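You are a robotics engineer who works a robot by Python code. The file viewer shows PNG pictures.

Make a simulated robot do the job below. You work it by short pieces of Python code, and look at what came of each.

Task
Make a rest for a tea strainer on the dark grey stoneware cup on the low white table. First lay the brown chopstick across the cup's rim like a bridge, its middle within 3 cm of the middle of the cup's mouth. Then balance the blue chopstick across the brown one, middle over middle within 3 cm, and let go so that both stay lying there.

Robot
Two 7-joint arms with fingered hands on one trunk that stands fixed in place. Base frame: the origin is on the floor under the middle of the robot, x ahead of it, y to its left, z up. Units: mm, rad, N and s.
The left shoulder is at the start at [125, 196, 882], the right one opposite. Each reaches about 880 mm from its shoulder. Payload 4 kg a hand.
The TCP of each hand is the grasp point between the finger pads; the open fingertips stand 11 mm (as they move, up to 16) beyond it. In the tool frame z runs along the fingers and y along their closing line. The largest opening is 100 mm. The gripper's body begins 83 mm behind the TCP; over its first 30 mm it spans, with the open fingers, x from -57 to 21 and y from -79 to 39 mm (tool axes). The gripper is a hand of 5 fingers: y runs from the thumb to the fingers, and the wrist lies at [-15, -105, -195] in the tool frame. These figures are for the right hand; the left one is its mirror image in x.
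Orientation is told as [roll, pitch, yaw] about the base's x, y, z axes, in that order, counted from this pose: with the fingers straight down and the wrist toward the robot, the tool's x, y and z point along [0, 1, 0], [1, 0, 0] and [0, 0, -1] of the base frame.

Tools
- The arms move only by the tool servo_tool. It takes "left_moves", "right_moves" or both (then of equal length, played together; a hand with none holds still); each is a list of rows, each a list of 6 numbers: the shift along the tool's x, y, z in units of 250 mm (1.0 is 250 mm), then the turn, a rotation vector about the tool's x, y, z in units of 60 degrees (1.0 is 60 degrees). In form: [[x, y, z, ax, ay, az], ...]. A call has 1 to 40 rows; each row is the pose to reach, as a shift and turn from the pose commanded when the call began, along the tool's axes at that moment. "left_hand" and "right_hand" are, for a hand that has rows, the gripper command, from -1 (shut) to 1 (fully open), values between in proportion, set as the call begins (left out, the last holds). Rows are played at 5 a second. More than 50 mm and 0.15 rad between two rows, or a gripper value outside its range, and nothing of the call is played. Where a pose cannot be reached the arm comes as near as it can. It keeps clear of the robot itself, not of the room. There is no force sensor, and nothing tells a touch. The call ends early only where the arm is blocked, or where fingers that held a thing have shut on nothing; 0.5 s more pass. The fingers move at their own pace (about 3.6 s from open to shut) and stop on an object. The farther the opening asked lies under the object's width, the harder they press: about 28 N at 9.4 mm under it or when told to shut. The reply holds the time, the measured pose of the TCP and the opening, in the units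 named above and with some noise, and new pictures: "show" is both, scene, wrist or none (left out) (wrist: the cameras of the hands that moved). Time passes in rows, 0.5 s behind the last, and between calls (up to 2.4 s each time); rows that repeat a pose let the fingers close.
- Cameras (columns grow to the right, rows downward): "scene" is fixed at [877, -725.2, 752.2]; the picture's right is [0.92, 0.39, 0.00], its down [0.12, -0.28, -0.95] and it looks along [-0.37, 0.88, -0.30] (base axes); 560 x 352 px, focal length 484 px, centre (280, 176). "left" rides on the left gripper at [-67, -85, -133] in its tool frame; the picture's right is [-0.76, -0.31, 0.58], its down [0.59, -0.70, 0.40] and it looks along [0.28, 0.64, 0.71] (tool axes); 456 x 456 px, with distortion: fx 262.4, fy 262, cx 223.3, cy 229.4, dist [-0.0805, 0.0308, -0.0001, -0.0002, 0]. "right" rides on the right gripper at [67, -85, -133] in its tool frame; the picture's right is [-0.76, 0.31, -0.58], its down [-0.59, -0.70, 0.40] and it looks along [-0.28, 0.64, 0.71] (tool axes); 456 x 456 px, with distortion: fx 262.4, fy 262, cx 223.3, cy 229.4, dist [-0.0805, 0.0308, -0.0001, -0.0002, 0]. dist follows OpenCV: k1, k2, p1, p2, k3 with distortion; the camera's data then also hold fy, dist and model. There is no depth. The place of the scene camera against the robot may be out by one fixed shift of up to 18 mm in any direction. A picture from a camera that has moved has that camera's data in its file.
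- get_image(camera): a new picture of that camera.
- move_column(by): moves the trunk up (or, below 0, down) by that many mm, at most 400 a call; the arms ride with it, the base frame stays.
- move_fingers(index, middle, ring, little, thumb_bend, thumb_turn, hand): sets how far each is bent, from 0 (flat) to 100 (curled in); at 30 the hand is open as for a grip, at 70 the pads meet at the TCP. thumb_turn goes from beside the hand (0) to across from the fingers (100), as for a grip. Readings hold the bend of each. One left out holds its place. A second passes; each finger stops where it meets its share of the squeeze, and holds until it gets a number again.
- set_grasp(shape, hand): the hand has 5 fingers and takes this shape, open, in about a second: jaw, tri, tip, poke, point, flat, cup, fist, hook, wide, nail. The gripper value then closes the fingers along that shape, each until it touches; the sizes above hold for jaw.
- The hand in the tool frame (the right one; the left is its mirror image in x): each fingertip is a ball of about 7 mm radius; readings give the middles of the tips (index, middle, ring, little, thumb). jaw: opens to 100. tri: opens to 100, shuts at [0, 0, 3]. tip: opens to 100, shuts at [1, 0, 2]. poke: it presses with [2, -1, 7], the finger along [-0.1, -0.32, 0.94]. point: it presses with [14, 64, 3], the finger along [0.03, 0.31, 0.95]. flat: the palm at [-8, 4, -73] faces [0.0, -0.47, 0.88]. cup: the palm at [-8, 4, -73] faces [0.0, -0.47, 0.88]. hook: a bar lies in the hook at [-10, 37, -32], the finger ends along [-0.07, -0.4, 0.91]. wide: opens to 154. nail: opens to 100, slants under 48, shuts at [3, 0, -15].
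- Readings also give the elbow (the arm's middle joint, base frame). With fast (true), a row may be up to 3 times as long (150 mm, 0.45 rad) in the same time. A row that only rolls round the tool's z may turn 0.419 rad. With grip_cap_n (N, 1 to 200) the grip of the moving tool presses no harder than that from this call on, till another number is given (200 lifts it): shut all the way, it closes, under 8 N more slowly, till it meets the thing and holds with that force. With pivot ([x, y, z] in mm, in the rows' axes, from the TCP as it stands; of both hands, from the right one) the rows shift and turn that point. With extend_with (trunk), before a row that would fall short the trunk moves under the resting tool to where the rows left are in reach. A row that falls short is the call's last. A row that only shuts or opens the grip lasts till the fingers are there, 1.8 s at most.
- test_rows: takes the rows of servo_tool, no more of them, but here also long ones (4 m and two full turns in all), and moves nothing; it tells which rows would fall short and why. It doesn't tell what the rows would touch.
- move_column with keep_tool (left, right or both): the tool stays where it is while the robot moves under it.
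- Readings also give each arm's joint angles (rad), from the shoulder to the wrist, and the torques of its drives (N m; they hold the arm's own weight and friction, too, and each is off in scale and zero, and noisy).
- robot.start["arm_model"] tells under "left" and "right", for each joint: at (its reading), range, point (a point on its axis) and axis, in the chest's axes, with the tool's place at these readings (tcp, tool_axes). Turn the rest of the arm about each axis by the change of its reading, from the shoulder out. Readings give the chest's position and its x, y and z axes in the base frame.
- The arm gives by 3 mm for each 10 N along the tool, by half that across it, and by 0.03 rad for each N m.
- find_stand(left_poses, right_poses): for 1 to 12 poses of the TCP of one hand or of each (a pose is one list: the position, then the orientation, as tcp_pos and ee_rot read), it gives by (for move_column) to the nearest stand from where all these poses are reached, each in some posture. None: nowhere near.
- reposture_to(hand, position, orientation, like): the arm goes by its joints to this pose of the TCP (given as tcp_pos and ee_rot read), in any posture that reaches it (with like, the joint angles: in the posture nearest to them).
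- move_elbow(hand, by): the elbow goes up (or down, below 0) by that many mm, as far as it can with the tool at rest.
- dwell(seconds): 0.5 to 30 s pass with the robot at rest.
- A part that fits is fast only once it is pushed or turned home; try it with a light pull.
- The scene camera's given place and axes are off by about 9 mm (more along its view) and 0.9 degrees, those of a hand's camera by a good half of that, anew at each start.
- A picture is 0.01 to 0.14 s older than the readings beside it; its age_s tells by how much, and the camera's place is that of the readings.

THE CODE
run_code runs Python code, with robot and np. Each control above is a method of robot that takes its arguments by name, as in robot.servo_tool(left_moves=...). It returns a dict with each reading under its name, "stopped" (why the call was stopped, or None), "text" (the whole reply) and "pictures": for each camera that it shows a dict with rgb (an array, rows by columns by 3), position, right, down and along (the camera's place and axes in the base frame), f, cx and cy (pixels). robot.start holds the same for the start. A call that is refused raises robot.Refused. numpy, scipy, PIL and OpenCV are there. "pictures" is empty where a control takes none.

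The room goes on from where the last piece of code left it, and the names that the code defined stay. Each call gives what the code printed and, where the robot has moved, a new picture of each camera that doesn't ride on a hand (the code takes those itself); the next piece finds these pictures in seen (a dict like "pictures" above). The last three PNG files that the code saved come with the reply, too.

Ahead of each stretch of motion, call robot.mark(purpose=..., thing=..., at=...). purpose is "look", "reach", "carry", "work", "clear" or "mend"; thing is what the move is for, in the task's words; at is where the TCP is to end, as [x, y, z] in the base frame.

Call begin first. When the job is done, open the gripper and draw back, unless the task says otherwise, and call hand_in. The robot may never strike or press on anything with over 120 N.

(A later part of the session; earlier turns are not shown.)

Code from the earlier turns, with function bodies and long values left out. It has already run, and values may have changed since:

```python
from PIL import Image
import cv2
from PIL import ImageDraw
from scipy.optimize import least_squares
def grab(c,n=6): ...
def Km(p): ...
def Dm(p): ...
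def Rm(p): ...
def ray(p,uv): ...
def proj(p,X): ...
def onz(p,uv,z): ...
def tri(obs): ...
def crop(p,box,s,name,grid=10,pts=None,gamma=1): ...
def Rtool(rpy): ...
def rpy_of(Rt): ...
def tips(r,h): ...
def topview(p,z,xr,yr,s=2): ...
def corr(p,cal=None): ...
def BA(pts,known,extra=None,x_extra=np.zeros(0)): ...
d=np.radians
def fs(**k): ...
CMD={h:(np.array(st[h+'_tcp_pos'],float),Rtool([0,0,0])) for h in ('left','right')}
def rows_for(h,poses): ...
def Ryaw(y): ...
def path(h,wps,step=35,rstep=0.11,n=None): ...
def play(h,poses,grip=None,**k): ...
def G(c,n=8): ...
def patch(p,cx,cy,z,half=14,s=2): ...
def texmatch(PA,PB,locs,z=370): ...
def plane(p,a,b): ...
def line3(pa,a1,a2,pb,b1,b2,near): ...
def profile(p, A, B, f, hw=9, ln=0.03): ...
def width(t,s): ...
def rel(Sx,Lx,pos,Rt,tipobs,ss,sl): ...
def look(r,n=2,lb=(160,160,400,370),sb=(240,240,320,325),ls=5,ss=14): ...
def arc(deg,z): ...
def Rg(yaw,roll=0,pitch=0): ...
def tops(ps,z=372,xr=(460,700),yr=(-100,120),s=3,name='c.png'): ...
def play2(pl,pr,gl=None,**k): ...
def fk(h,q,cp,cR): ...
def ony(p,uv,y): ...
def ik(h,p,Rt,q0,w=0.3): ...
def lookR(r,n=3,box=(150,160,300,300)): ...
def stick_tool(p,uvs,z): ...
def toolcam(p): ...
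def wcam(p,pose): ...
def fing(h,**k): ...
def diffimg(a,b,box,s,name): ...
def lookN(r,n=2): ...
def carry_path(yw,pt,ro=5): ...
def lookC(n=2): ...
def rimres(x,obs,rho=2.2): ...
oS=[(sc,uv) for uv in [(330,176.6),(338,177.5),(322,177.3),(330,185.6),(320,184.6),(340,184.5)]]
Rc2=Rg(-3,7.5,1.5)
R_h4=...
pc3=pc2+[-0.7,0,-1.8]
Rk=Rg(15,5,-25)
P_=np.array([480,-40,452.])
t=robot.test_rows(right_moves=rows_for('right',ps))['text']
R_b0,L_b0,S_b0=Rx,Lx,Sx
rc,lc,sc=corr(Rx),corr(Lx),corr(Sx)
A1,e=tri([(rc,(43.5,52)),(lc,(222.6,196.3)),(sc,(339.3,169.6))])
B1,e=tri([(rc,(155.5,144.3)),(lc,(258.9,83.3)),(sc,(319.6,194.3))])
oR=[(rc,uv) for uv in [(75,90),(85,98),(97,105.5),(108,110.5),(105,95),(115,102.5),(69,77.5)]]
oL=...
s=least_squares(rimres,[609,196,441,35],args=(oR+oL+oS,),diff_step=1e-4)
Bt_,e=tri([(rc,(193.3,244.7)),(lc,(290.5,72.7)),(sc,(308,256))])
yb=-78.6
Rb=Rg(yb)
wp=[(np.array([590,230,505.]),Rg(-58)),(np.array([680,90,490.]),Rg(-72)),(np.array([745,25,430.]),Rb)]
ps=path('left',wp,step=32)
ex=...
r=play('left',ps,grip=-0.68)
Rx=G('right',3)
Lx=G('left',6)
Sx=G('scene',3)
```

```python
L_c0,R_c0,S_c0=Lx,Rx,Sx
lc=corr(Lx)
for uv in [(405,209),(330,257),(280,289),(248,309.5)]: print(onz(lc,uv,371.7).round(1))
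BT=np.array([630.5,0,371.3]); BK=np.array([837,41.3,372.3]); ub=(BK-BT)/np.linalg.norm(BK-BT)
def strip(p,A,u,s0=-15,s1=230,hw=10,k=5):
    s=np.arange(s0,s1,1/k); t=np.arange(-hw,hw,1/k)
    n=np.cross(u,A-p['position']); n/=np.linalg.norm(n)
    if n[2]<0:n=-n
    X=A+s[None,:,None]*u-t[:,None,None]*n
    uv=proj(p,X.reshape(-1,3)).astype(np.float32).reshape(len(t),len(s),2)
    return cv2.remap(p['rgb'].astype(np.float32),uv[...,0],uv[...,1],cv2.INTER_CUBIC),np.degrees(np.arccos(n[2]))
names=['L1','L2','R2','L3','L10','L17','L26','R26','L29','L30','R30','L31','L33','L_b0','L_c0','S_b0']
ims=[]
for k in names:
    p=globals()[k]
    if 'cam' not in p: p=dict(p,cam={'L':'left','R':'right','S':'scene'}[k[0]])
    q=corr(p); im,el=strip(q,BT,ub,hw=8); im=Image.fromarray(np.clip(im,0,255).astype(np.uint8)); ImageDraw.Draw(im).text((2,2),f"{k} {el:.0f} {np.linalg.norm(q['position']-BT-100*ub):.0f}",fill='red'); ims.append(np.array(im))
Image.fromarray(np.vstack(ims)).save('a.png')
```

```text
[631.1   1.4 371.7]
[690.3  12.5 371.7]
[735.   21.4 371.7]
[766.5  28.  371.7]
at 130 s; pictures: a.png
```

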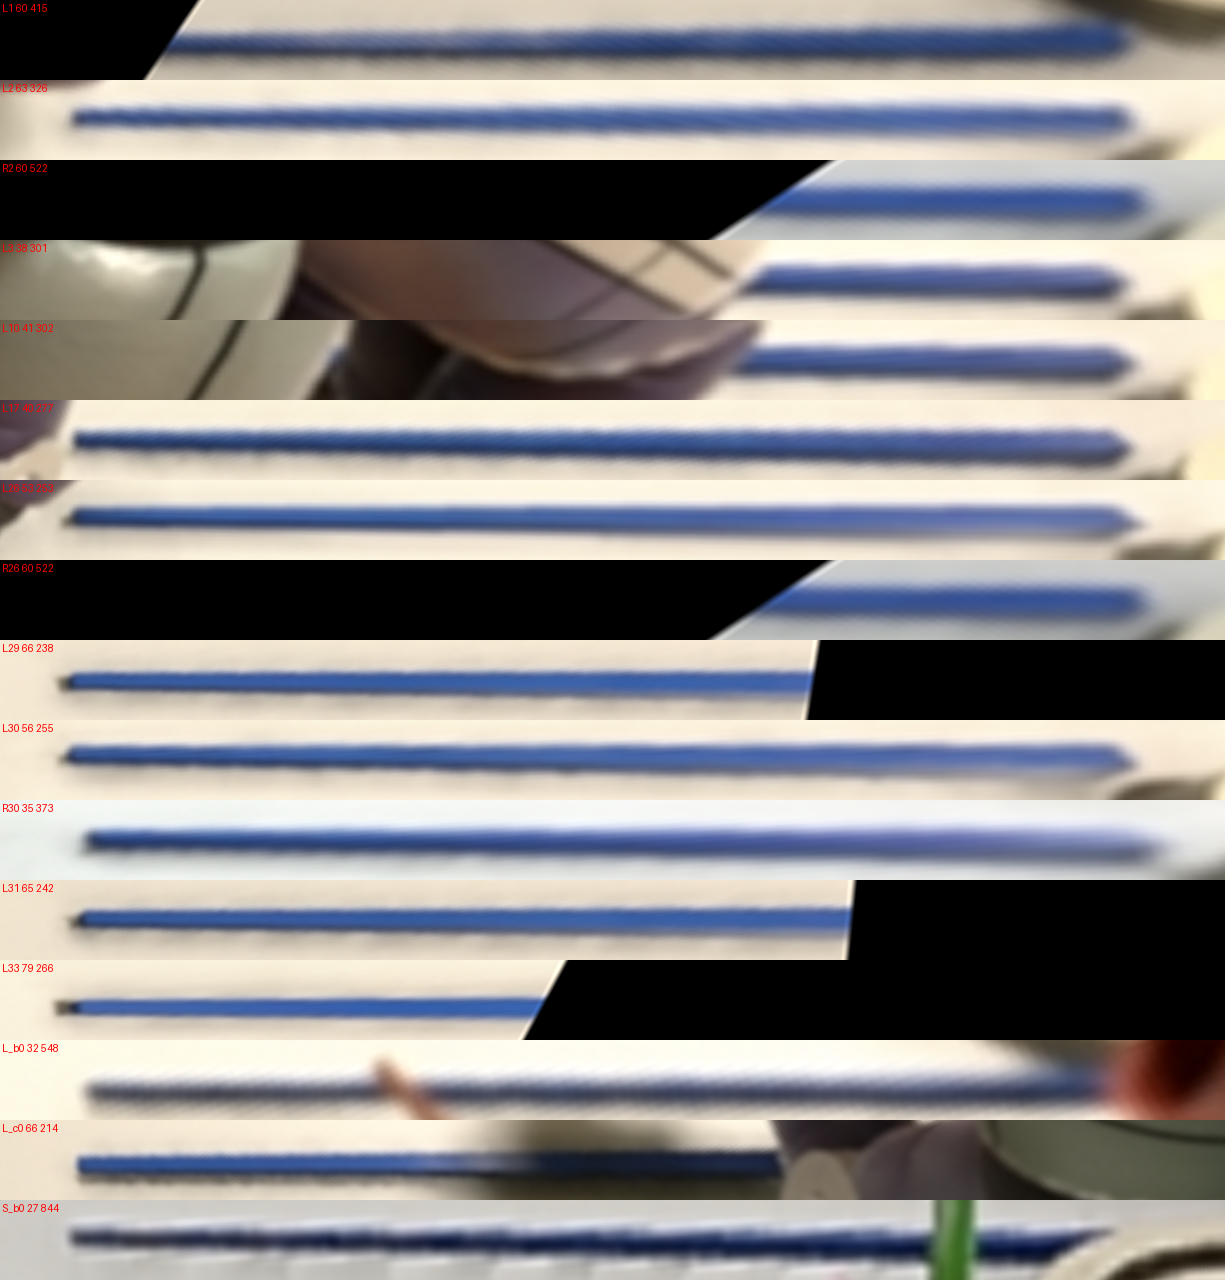

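```python
def wprof(p,A,u,ss,half=6):
    im,el=strip(corr(p),A,u,hw=8); out=[]
    t=np.arange(-8,8,.2)
    for s_ in ss:
        i=int((s_+15)*5); pr=im[:,i-half*5:i+half*5,0].mean(1)
        j=pr[15:-15].argmin()+15; lo=pr[j]
        top=pr[:8].mean(); bot=pr[-8:].mean()
        a=np.where(pr<(top+lo)/2)[0][0]; b=np.where(pr<(bot+lo)/2)[0][-1]
        if a==0 or b>=len(t)-1: out.append(np.nan); continue
        ta=np.interp((top+lo)/2,[pr[a],pr[a-1]],[t[a],t[a-1]]); tb=np.interp((bot+lo)/2,[pr[b],pr[b+1]],[t[b],t[b+1]])
        out.append(tb-ta)
    return np.array(out),el
for k,smax in [('L2',196),('L17',196),('L26',196),('L30',196),('L29',136),('L31',146),('L33',80),('L_c0',130)]:
    ss=np.arange(10,smax,15); w,el=wprof(globals()[k],BT,ub,ss); m=~np.isnan(w)
    c1,c0=np.polyfit(ss[m],w[m],1); s=np.linspace(0,210,211); ww=c0+c1*s
    c=np.polyfit(ss[m],w[m],2); w2=np.polyval(c,s)
    print(k,round(el),w.round(2),'tip',round(c0,2),'end',round(ww[-1],2),'com',round((s*ww**2).sum()/(ww**2).sum(),1),round((s*w2**2).sum()/(w2**2).sum(),1))
crop(L_c0,(360,195,420,245),18,'a.png',grid=10,gamma=.8)
```

```text
L2 63 [3.74 3.94 4.2  4.48 4.6  4.91 5.21 5.39 5.46 5.72 6.01 6.21 6.05] tip 3.66 end 6.62 com 124.7 124.2
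L17 40 [4.09 4.3  4.37 4.66 4.91 5.13 5.27 5.6  5.94 6.09 6.43 6.73 6.92] tip 3.8 end 7.2 com 126.2 126.7
L26 53 [4.26 4.44 4.63 4.68 4.9  5.05 5.45 5.89 6.04 6.34 6.66 6.51 6.3 ] tip 4.05 end 7.03 com 123.6 123.2
L30 56 [4.28 4.35 4.69 4.88 5.04 5.43 5.69 5.88 6.1  6.09 6.33 6.34 5.19] tip 4.37 end 6.54 com 118.9 116.9
L29 66 [3.96 4.17 4.47 4.64 4.8  5.05 5.18 5.27 5.27] tip 3.95 end 6.37 com 121.3 115.1
L31 65 [3.97 4.27 4.48 4.67 4.95 5.1  5.35 5.48 5.49 5.58] tip 3.99 end 6.55 com 121.8 117.5
L33 79 [3.43 3.67 3.85 3.99 4.05] tip 3.38 end 5.57 com 121.9 93.6
L_c0 66 [5.3  5.45 5.5  5.7  5.45 5.98 7.08 7.52] tip 4.76 end 8.91 com 125.8 146.5
at 130 s; pictures: a.png
```

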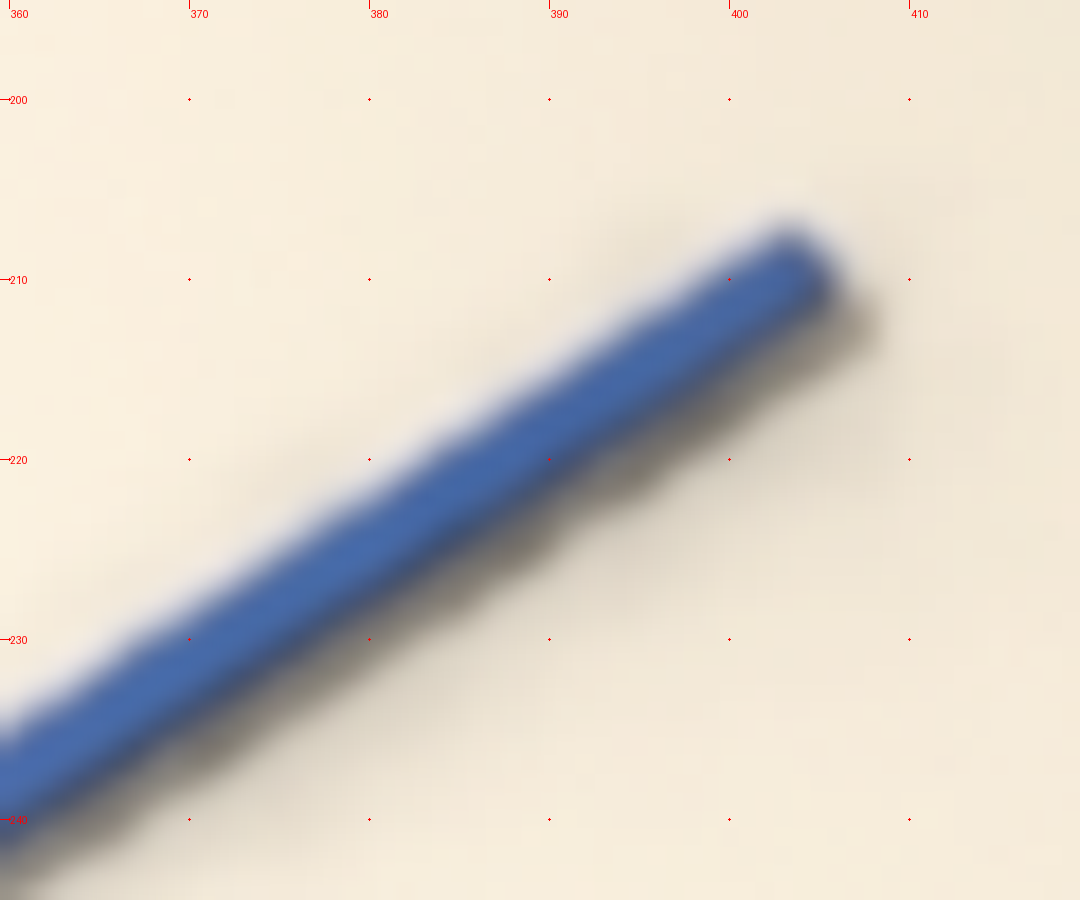

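```python
rc,lc,sc=corr(Rx),corr(Lx),corr(Sx); Pl,Rl=CMD['left']
H,e=tri([(lc,(208,415)),(rc,(200,161.5)),(sc,(403.5,221.5))]); print('handle',H,e)
for nm,a,b in [('tip',(227,295),(225.5,172.5)),('idx',(212,252),(241.5,185)),('IPcap',(247,328),(215.5,161.5)),('MCP',(188,350),(224,140)),('thenar',(140,290),(239,134))]:
    X,e=tri([(lc,a),(rc,b)]); print(nm,(Rl.T@(X-Pl)).round(1),e)
BT=np.array([631.0,1.0,371.3]); ub=np.array([np.cos(d(11.2)),np.sin(d(11.2)),0])
for s_ in (116,125,135):
    pb=BT+ub*s_; pb[2]=369.5+4; pb=pb-Rb@np.array([-2.8,0,-15.]); print(s_,pb.round(1),(Rb.T@(H-pb)).round(1))
print(wprof(R_h4,np.array([616.5,279.2,461.8]),np.array([-10.7,-170.6,9.3])/171.2,[8,18,28],half=4))
print(wprof(L_b0,A1,(B1-A1)/np.linalg.norm(B1-A1),[8,18,28,130,145,160],half=4))
```

```text
handle [777.93733114  93.93471444 421.25086734] [array([ 2.7, -3.9]), array([-0.6,  0.1]), array([ 1.2, -1.1])]
tip [ -1.9 -16.2 -15.1] [array([-0.8, -1. ]), array([-0.4, -0. ])]
idx [ -1.9  15.6 -14.5] [array([-1.1, -1.3]), array([-0.7,  0. ])]
IPcap [ -8.5 -39.3 -20.7] [array([-1.6, -2.2]), array([-0.8, -0.2])]
MCP [  2.8 -47.5 -52.6] [array([-0.8, -1.2]), array([-0.4, -0.1])]
thenar [ -2.9 -32.6 -75.7] [array([4.6, 4.8]), array([ 1.6, -0.2])]
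116 [747.5  24.1 358.5] [ 43.6 -62.5 -62.8]
125 [756.4  25.8 358.5] [ 34.6 -62.5 -62.8]
135 [766.2  27.8 358.5] [ 24.6 -62.5 -62.8]
(array([2.71670842, 2.61041922, 2.59171757]), np.float64(59.12467112660458))
(array([3.70693387, 3.35764851, 3.11290855, 2.58347774,        nan, 6.90595015]), np.float64(45.74700124671885))
at 130 s; pictures: none, as the robot has not moved
```

```python
pb=BT+ub*116; pb[2]=369.5+4; pb=pb-Rb@np.array([-2.8,0,-15.])
robot.mark(purpose="reach",thing="blue chopstick",at=[float(v) for v in pb])
r=play('left',path('left',[(pb+[0,0,14],Rb)],step=16))
def lookB(n=2):
    Rx=G('right',n);Lx=G('left',n);Sx=G('scene',n)
    crop(Lx,(90,120,456,400),3,'a.png',grid=20,gamma=.7)
    crop(Rx,(150,120,270,260),8,'b.png',grid=10,gamma=.8)
    crop(Sx,(290,160,460,300),7,'c.png',grid=10,gamma=.7)
    return Rx,Lx,Sx
Rx,Lx,Sx=lookB()
```

```text
t 132.0 stopped None pos [746.8, 24.0, 373.9] rot [0.001, 0.004, -1.369] gap 16.1 
 tips [[-3.2, 16.5, -15.1], [9.0, -11.8, -31.9], [23.3, -16.4, -41.2], [32.8, -16.0, -49.1], [-1.9, -16.3, -15.3]] bend [73.0, 91.0, 94.0, 96.0, 48.0, 100.0] 
 q [1.504, 0.257, -1.08, 0.85, 1.51, -1.065, -1.049] tau [14.77, -0.5, 2.87, 3.33, 0.95, 0.28, -0.02] elbow [452.8, 257.0, 627.8] chest [142.1, -0.2, 803.9]
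at 132 s; pictures: scene, a.png, b.png, c.png
```

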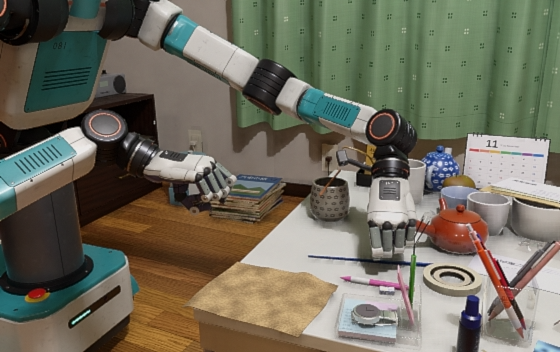

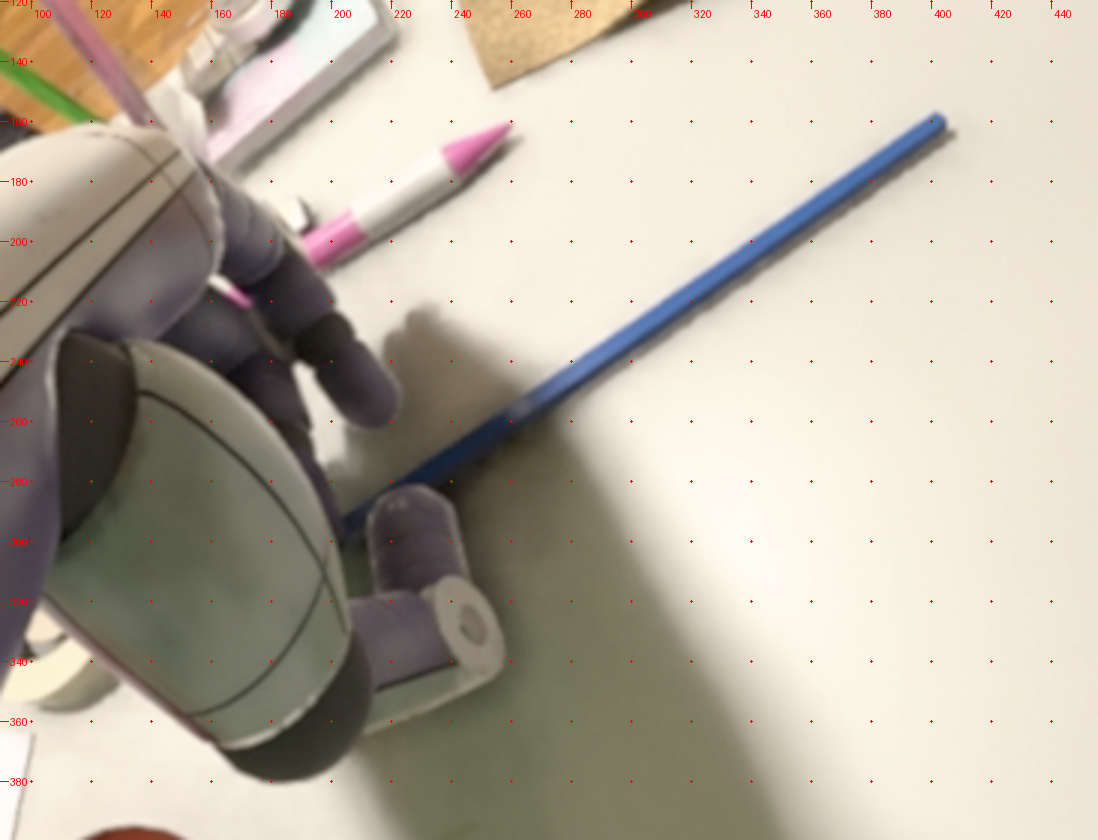

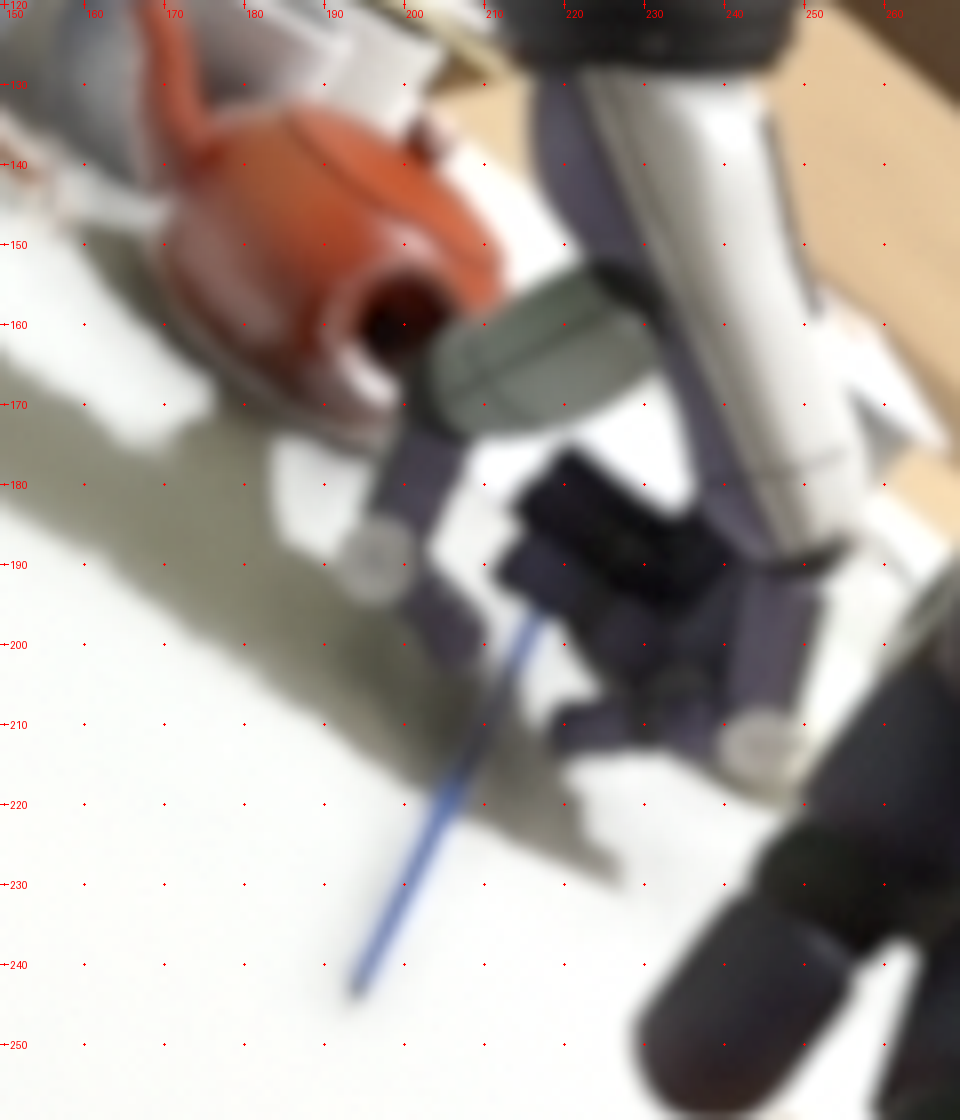

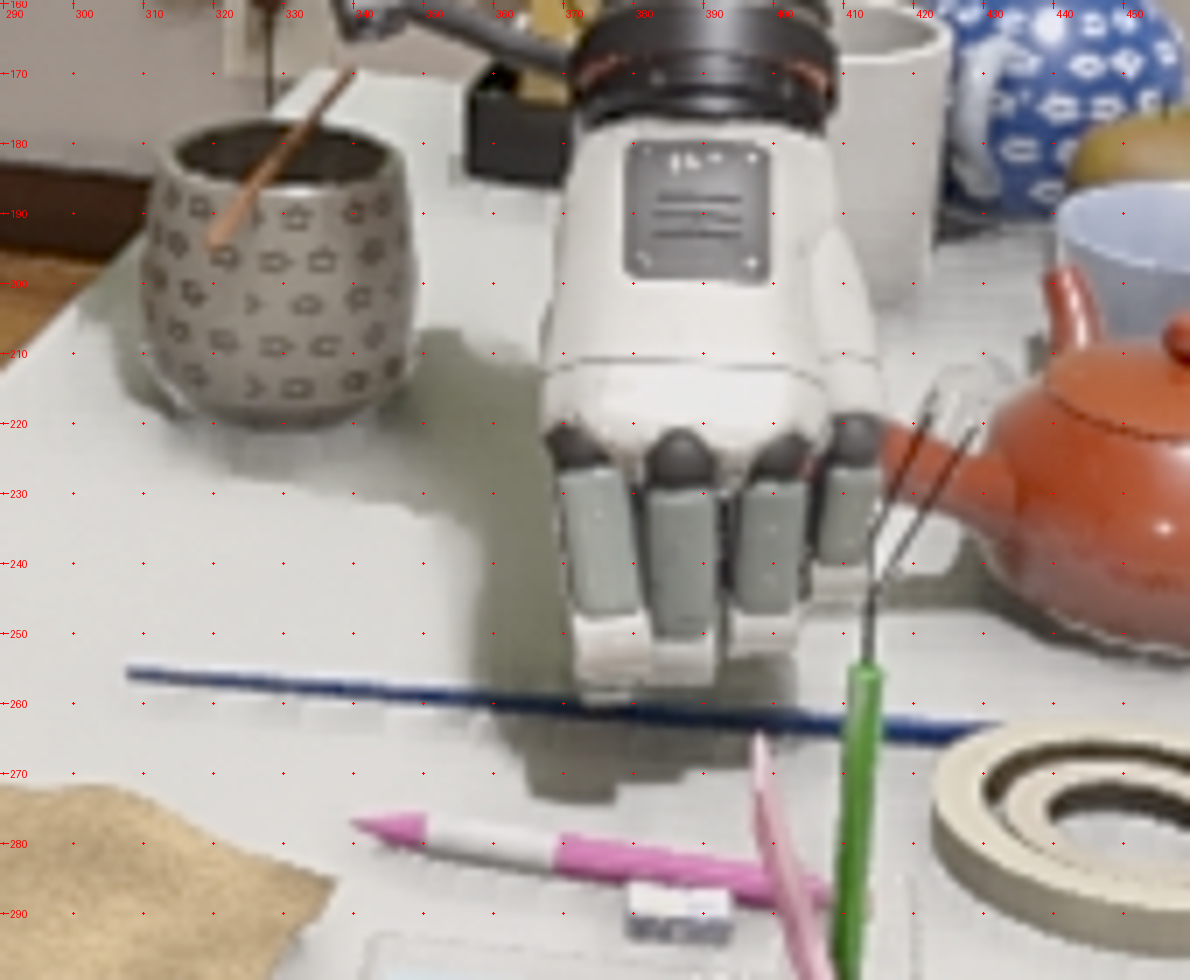

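```python
L_c1,R_c1,S_c1=Lx,Rx,Sx
lc=corr(Lx); rc=corr(Rx); tcl=toolcam(Lx)
nb=np.array([-ub[1],ub[0],0])
for uv in [(403,159.3),(320,216.5),(265,255),(235,275.5),(208,294)]:
    X=onz(lc,uv,371.8); print(X.round(1),round((X-BT)@ub,1),round((X-BT)@nb,1))
print(tri([(lc,(403,159.3)),(corr(L_c0),(404.7,209))]))
T=tips(r,'left')[[0,4]]; print(T.round(1),((T.mean(0)-BT)@nb).round(1))
print(proj(tcl,np.array(r['left_fingertips'])[[0,4]]).round(1),proj(rc,T).round(1),proj(rc,[BT+ub*116,BT]).round(1))
crop(Lx,(380,145,420,180),24,'a.png',grid=10,gamma=.8)
```

```text
[631.9   1.7 371.8] 1.0 0.5
[682.5  11.  371.8] 52.5 -0.2
[721.   18.7 371.8] 91.7 -0.1
[744.2  23.2 371.8] 115.3 -0.2
[766.8  27.7 371.8] 138.4 -0.2
(array([630.98495076,   0.06523492, 369.23498188]), [array([ 0.4, -0.1]), array([-0.3,  0. ])])
[[747.    7.1 388.9]
 [741.7  39.5 389.3]] -0.1
[[208.3 249.4]
 [222.9 295.6]] [[221.3 211.2]
 [205.7 199.1]] [[207.5 212.8]
 [192.1 244.5]]
at 132 s; pictures: a.png
```

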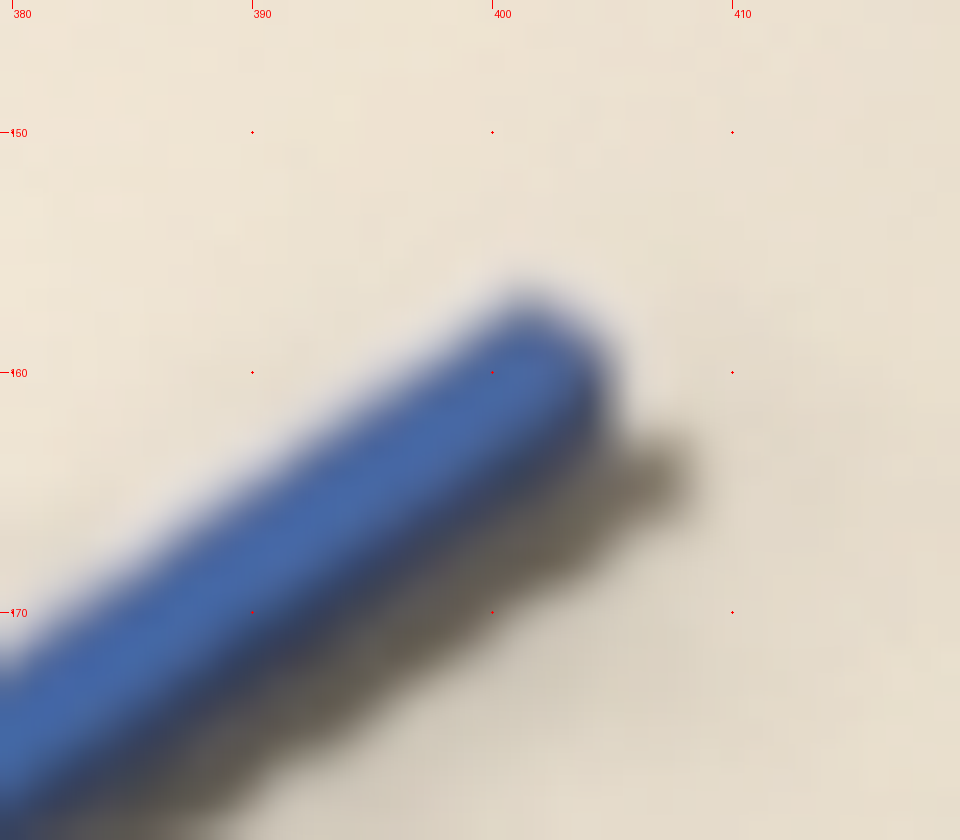

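```python
pb=pb+Rb[:,1]*1.2+[0,0,-0.6]
robot.mark(purpose="reach",thing="blue chopstick",at=[float(v) for v in pb])
r=play('left',[(pb+[0,0,z],Rb) for z in (9,5,2,0)])
print(tips(r,'left')[[0,4]].round(1))
ft=np.array(r['left_fingertips'])
if r['stopped'] is None and tips(r,'left')[[0,4],2].mean()>375.5:
    r=play('left',[(pb,Rb)],grip=-1,grip_cap_n=5)
    print(tips(r,'left')[[0,4]].round(1))
Rx,Lx,Sx=lookB()
```

```text
t 133.5 stopped None pos [748.9, 21.5, 363.3] rot [0.0, -0.005, -1.379] gap 16.0 
 tips [[-2.9, 14.1, -15.2], [9.0, -11.8, -31.9], [23.3, -16.4, -41.2], [32.8, -16.0, -49.1], [-1.9, -16.3, -15.3]] bend [74.0, 91.0, 94.0, 96.0, 47.0, 100.0] 
 q [1.513, 0.234, -1.117, 0.789, 1.566, -1.037, -1.105] tau [12.49, 2.19, 1.45, 1.62, -0.44, 0.22, -0.04] elbow [455.2, 249.5, 628.4] chest [141.8, -0.2, 803.8]
[[748.7   7.2 378.6]
 [743.9  37.2 378.5]]
t 135.0 stopped None pos [748.9, 22.1, 361.7] rot [-0.001, -0.004, -1.375] gap 0.3 
 tips [[-4.7, 5.6, -17.5], [9.1, -14.5, -36.2], [22.6, -18.8, -46.0], [31.9, -16.5, -53.4], [-2.3, -8.9, -16.1]] bend [78.0, 94.0, 96.0, 99.0, 47.0, 100.0] 
 q [1.513, 0.234, -1.121, 0.787, 1.564, -1.035, -1.105] tau [13.19, -0.13, 1.67, 2.32, 0.5, 0.09, 0.0] elbow [455.2, 249.5, 628.4] chest [142.0, -0.2, 803.6]
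[[745.4  15.8 379.2]
 [744.9  30.4 377.8]]
at 135 s; pictures: scene, a.png, b.png, c.png
```

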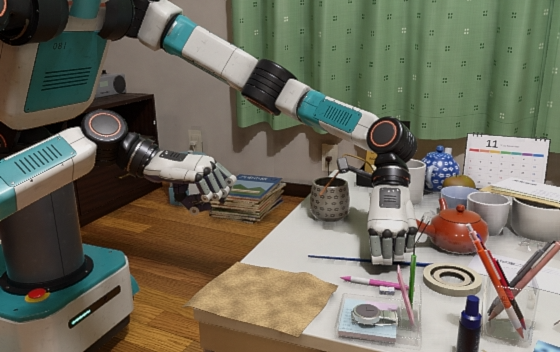

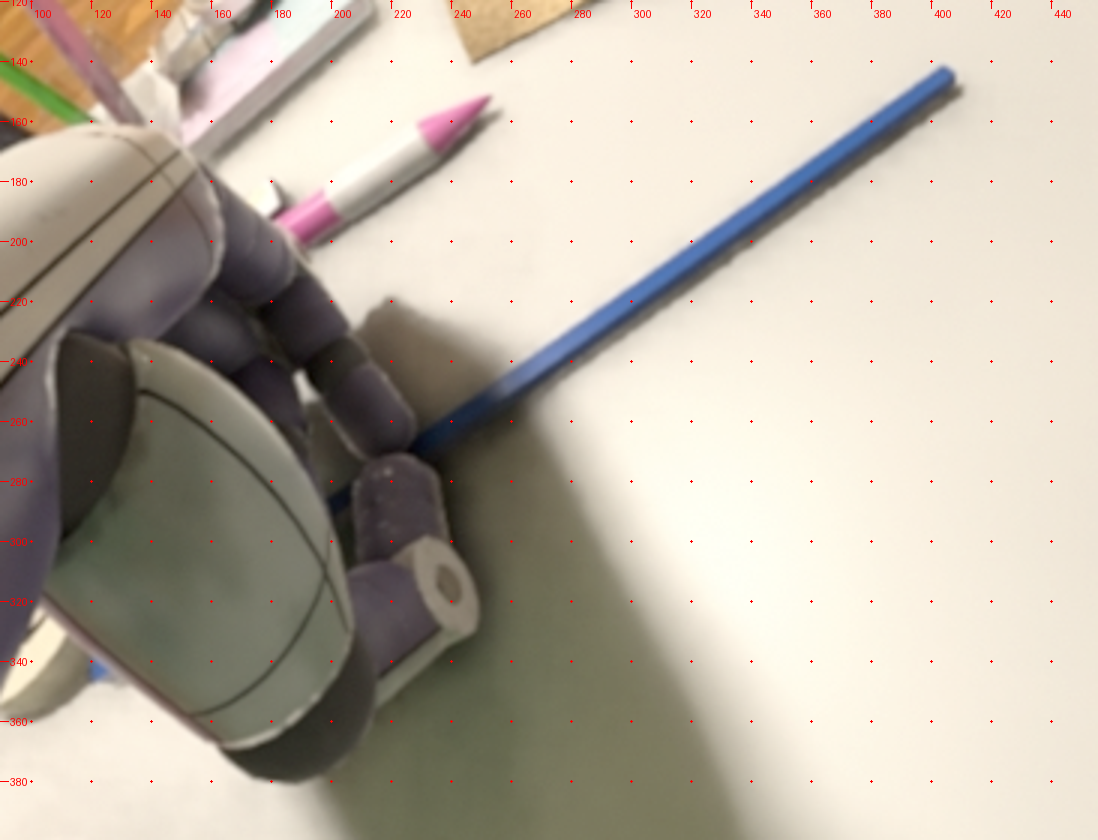

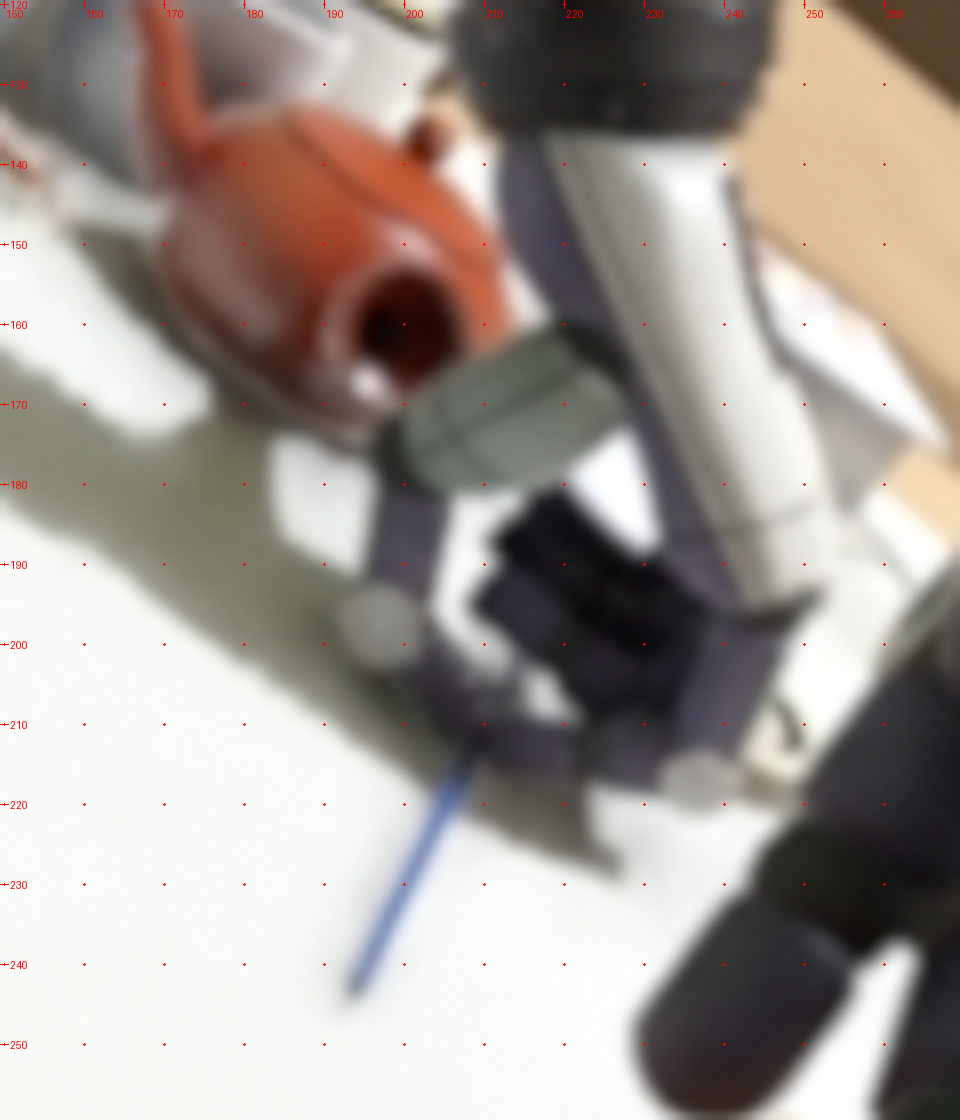

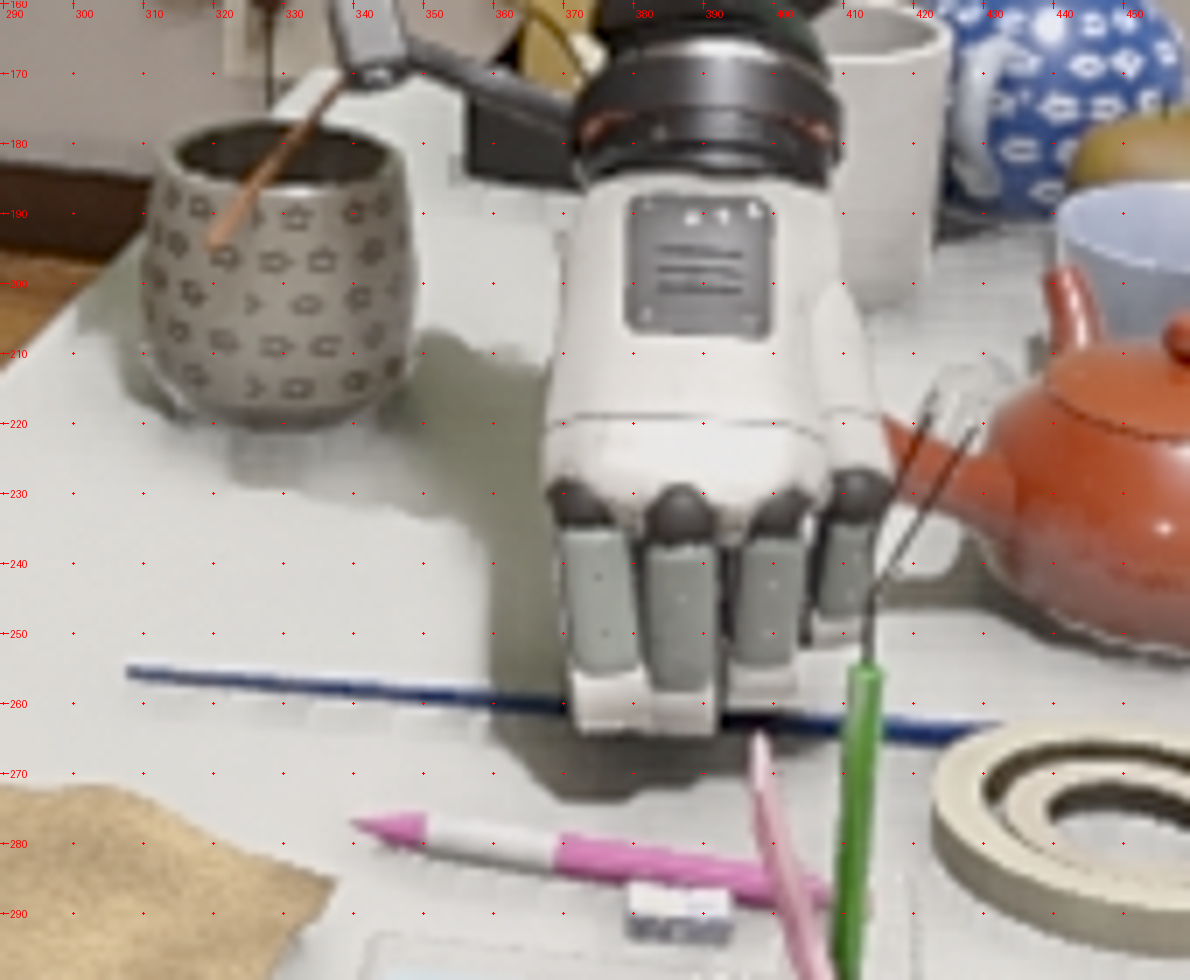

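```python
robot.mark(purpose="carry",thing="blue chopstick",at=[float(v) for v in pb+[0,0,32]])
L_g0=Lx
r=play('left',[(pb+[0,0,z],Rb) for z in (8,16,24,32)])
Rx,Lx,Sx=lookB()
```

```text
t 136.3 stopped None pos [748.1, 23.3, 391.7] rot [-0.001, 0.0, -1.377] gap 0.0 
 tips [[-4.4, 4.8, -17.0], [7.8, -16.2, -45.5], [22.3, -18.9, -53.3], [31.9, -16.2, -59.8], [-2.4, -8.6, -16.0]] bend [79.0, 100.0, 100.0, 100.0, 48.0, 100.0] 
 q [1.536, 0.279, -1.117, 0.89, 1.543, -1.07, -1.019] tau [15.32, -0.46, 3.06, 2.85, 1.03, 0.34, -0.02] elbow [457.7, 265.3, 635.5] chest [142.3, -0.2, 803.6]
at 136 s; pictures: scene, a.png, b.png, c.png
```

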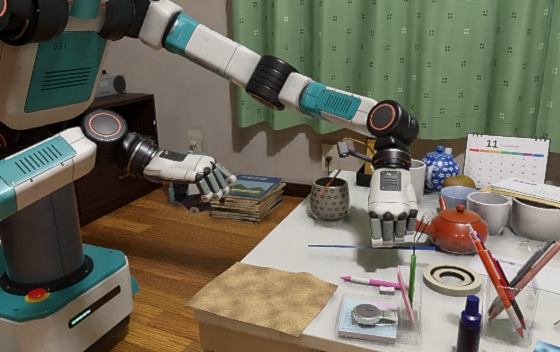

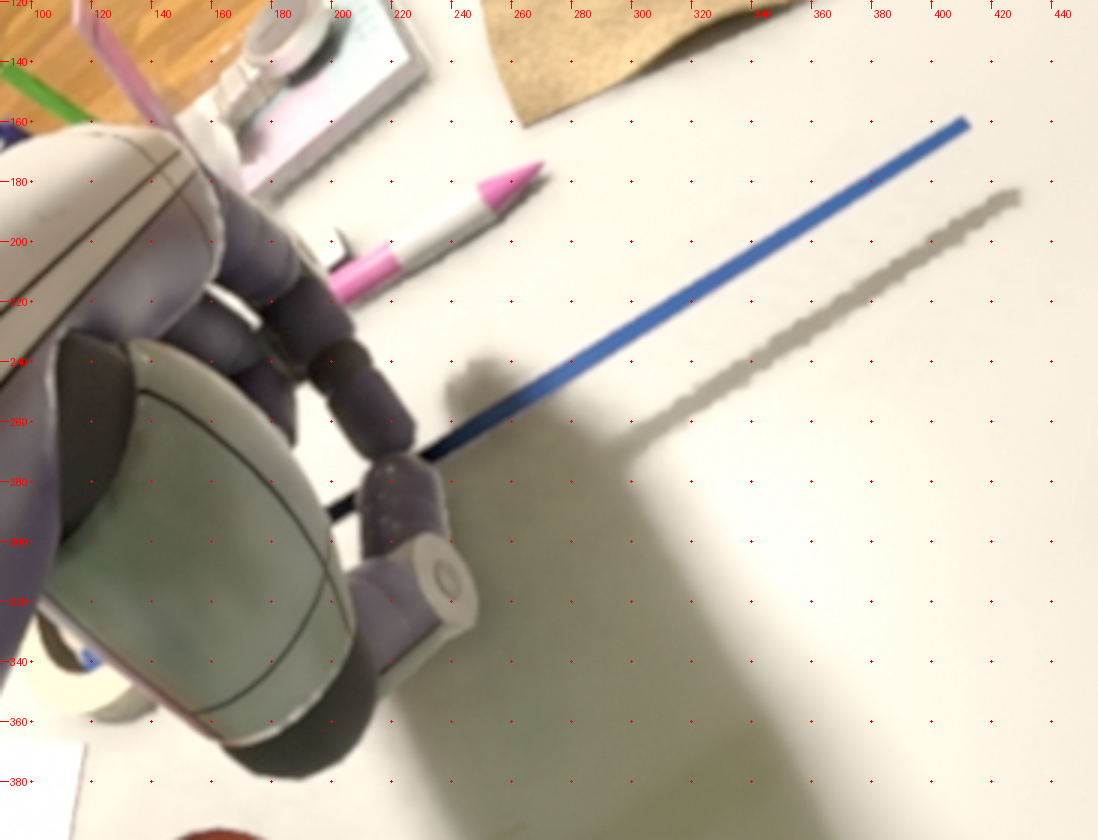

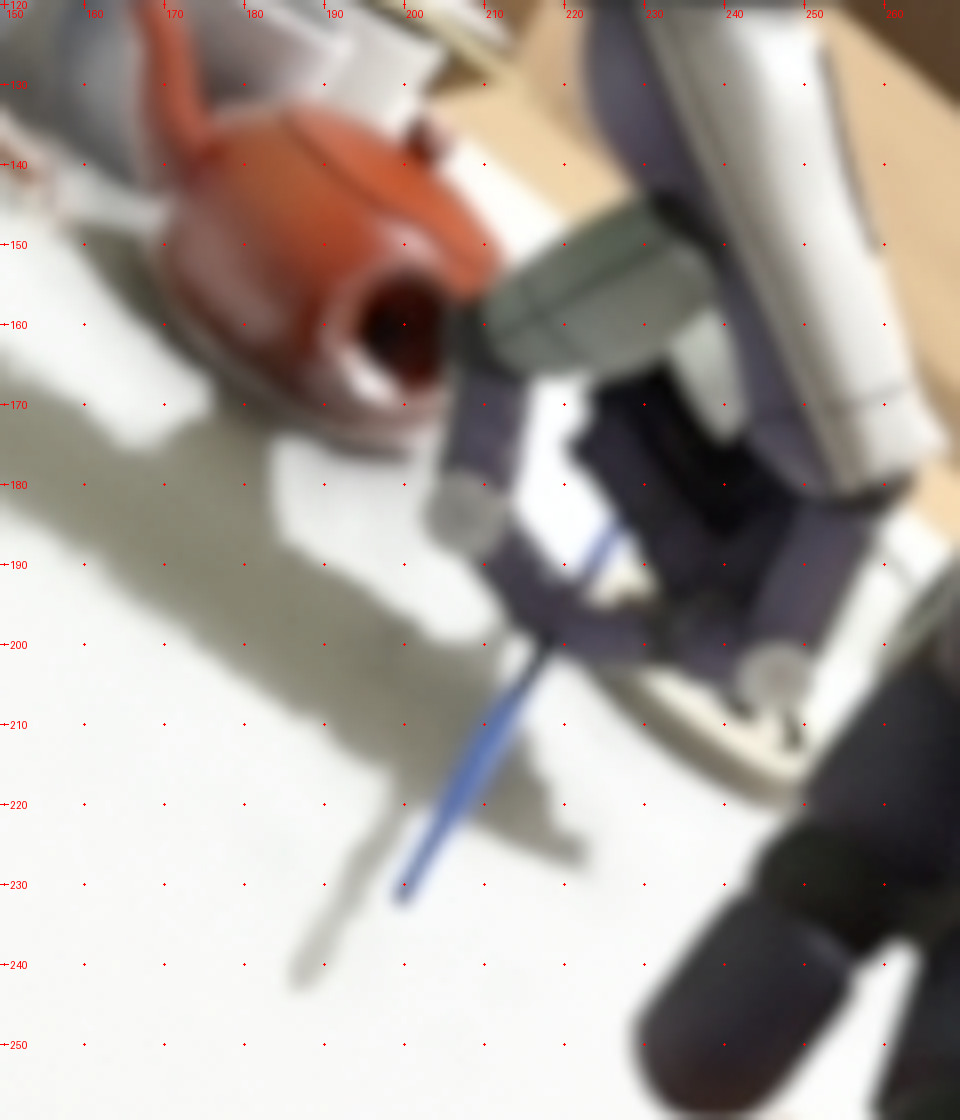

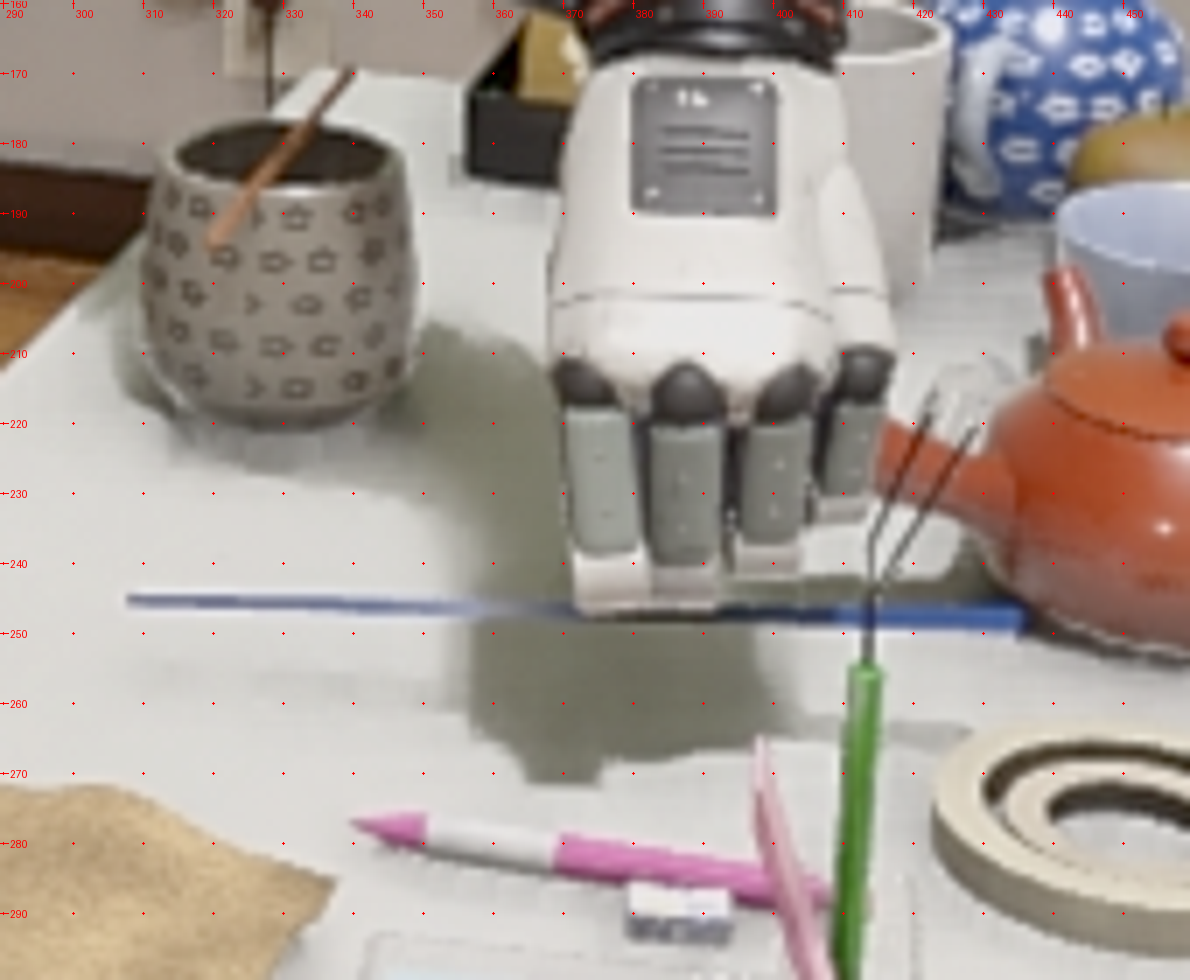

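```python
L_g1=Lx
rc,lc,sc=corr(Rx),corr(Lx),corr(Sx)
Tp,e=tri([(lc,(412,160)),(rc,(199.5,232.3)),(sc,(308,245.2))]); print(Tp,e)
Kp,e=tri([(lc,(119,340.5)),(sc,(435.5,248.3))]); print(Kp,e,np.linalg.norm(Kp-Tp))
Pm=np.array(r['left_tcp_pos']); print(Rb.T@(Tp-Pm),Rb.T@(Kp-Pm))
p_mid=np.array([700,55,462.]); R_mid=Rg(-81,-1.5,0)
robot.mark(purpose="carry",thing="blue chopstick",at=[606.,196.,462.])
r=play('left',path('left',[(np.array([735,25,430.]),Rg(-79,-.7,0)),(p_mid,R_mid)],step=18))
Rx,Lx,Sx=lookB()
crop(Rx,(60,50,280,230),5,'b.png',grid=10,gamma=.8)
```

```text
[629.94983616   3.74758883 390.8796164 ] [array([-1.1, -1.9]), array([-1. ,  0.6]), array([ 0.5, -0.4])]
[837.16820623  38.77369716 403.34227438] [array([ 2. , -0.9]), array([ 0.6, -0.6])] 210.52695552300952
[-119.68387748   -4.18658209    0.8203836 ] [ 90.36948497   2.43656547 -11.64227438]
t 138.2 stopped None pos [698.4, 54.5, 463.1] rot [-0.029, -0.004, -1.414] gap 0.0 
 tips [[-5.6, 6.2, -16.1], [7.8, -16.2, -45.5], [22.3, -18.9, -53.3], [31.7, -16.8, -61.5], [-2.4, -8.6, -16.0]] bend [78.0, 100.0, 100.0, 100.0, 48.0, 100.0] 
 q [1.536, 0.504, -1.079, 1.307, 1.55, -1.192, -0.81] tau [14.47, 1.92, 4.55, 2.81, 1.07, 0.28, 0.05] elbow [434.0, 340.3, 651.3] chest [142.3, -0.2, 803.6]
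at 138 s; pictures: scene, a.png, c.png, b.png
```

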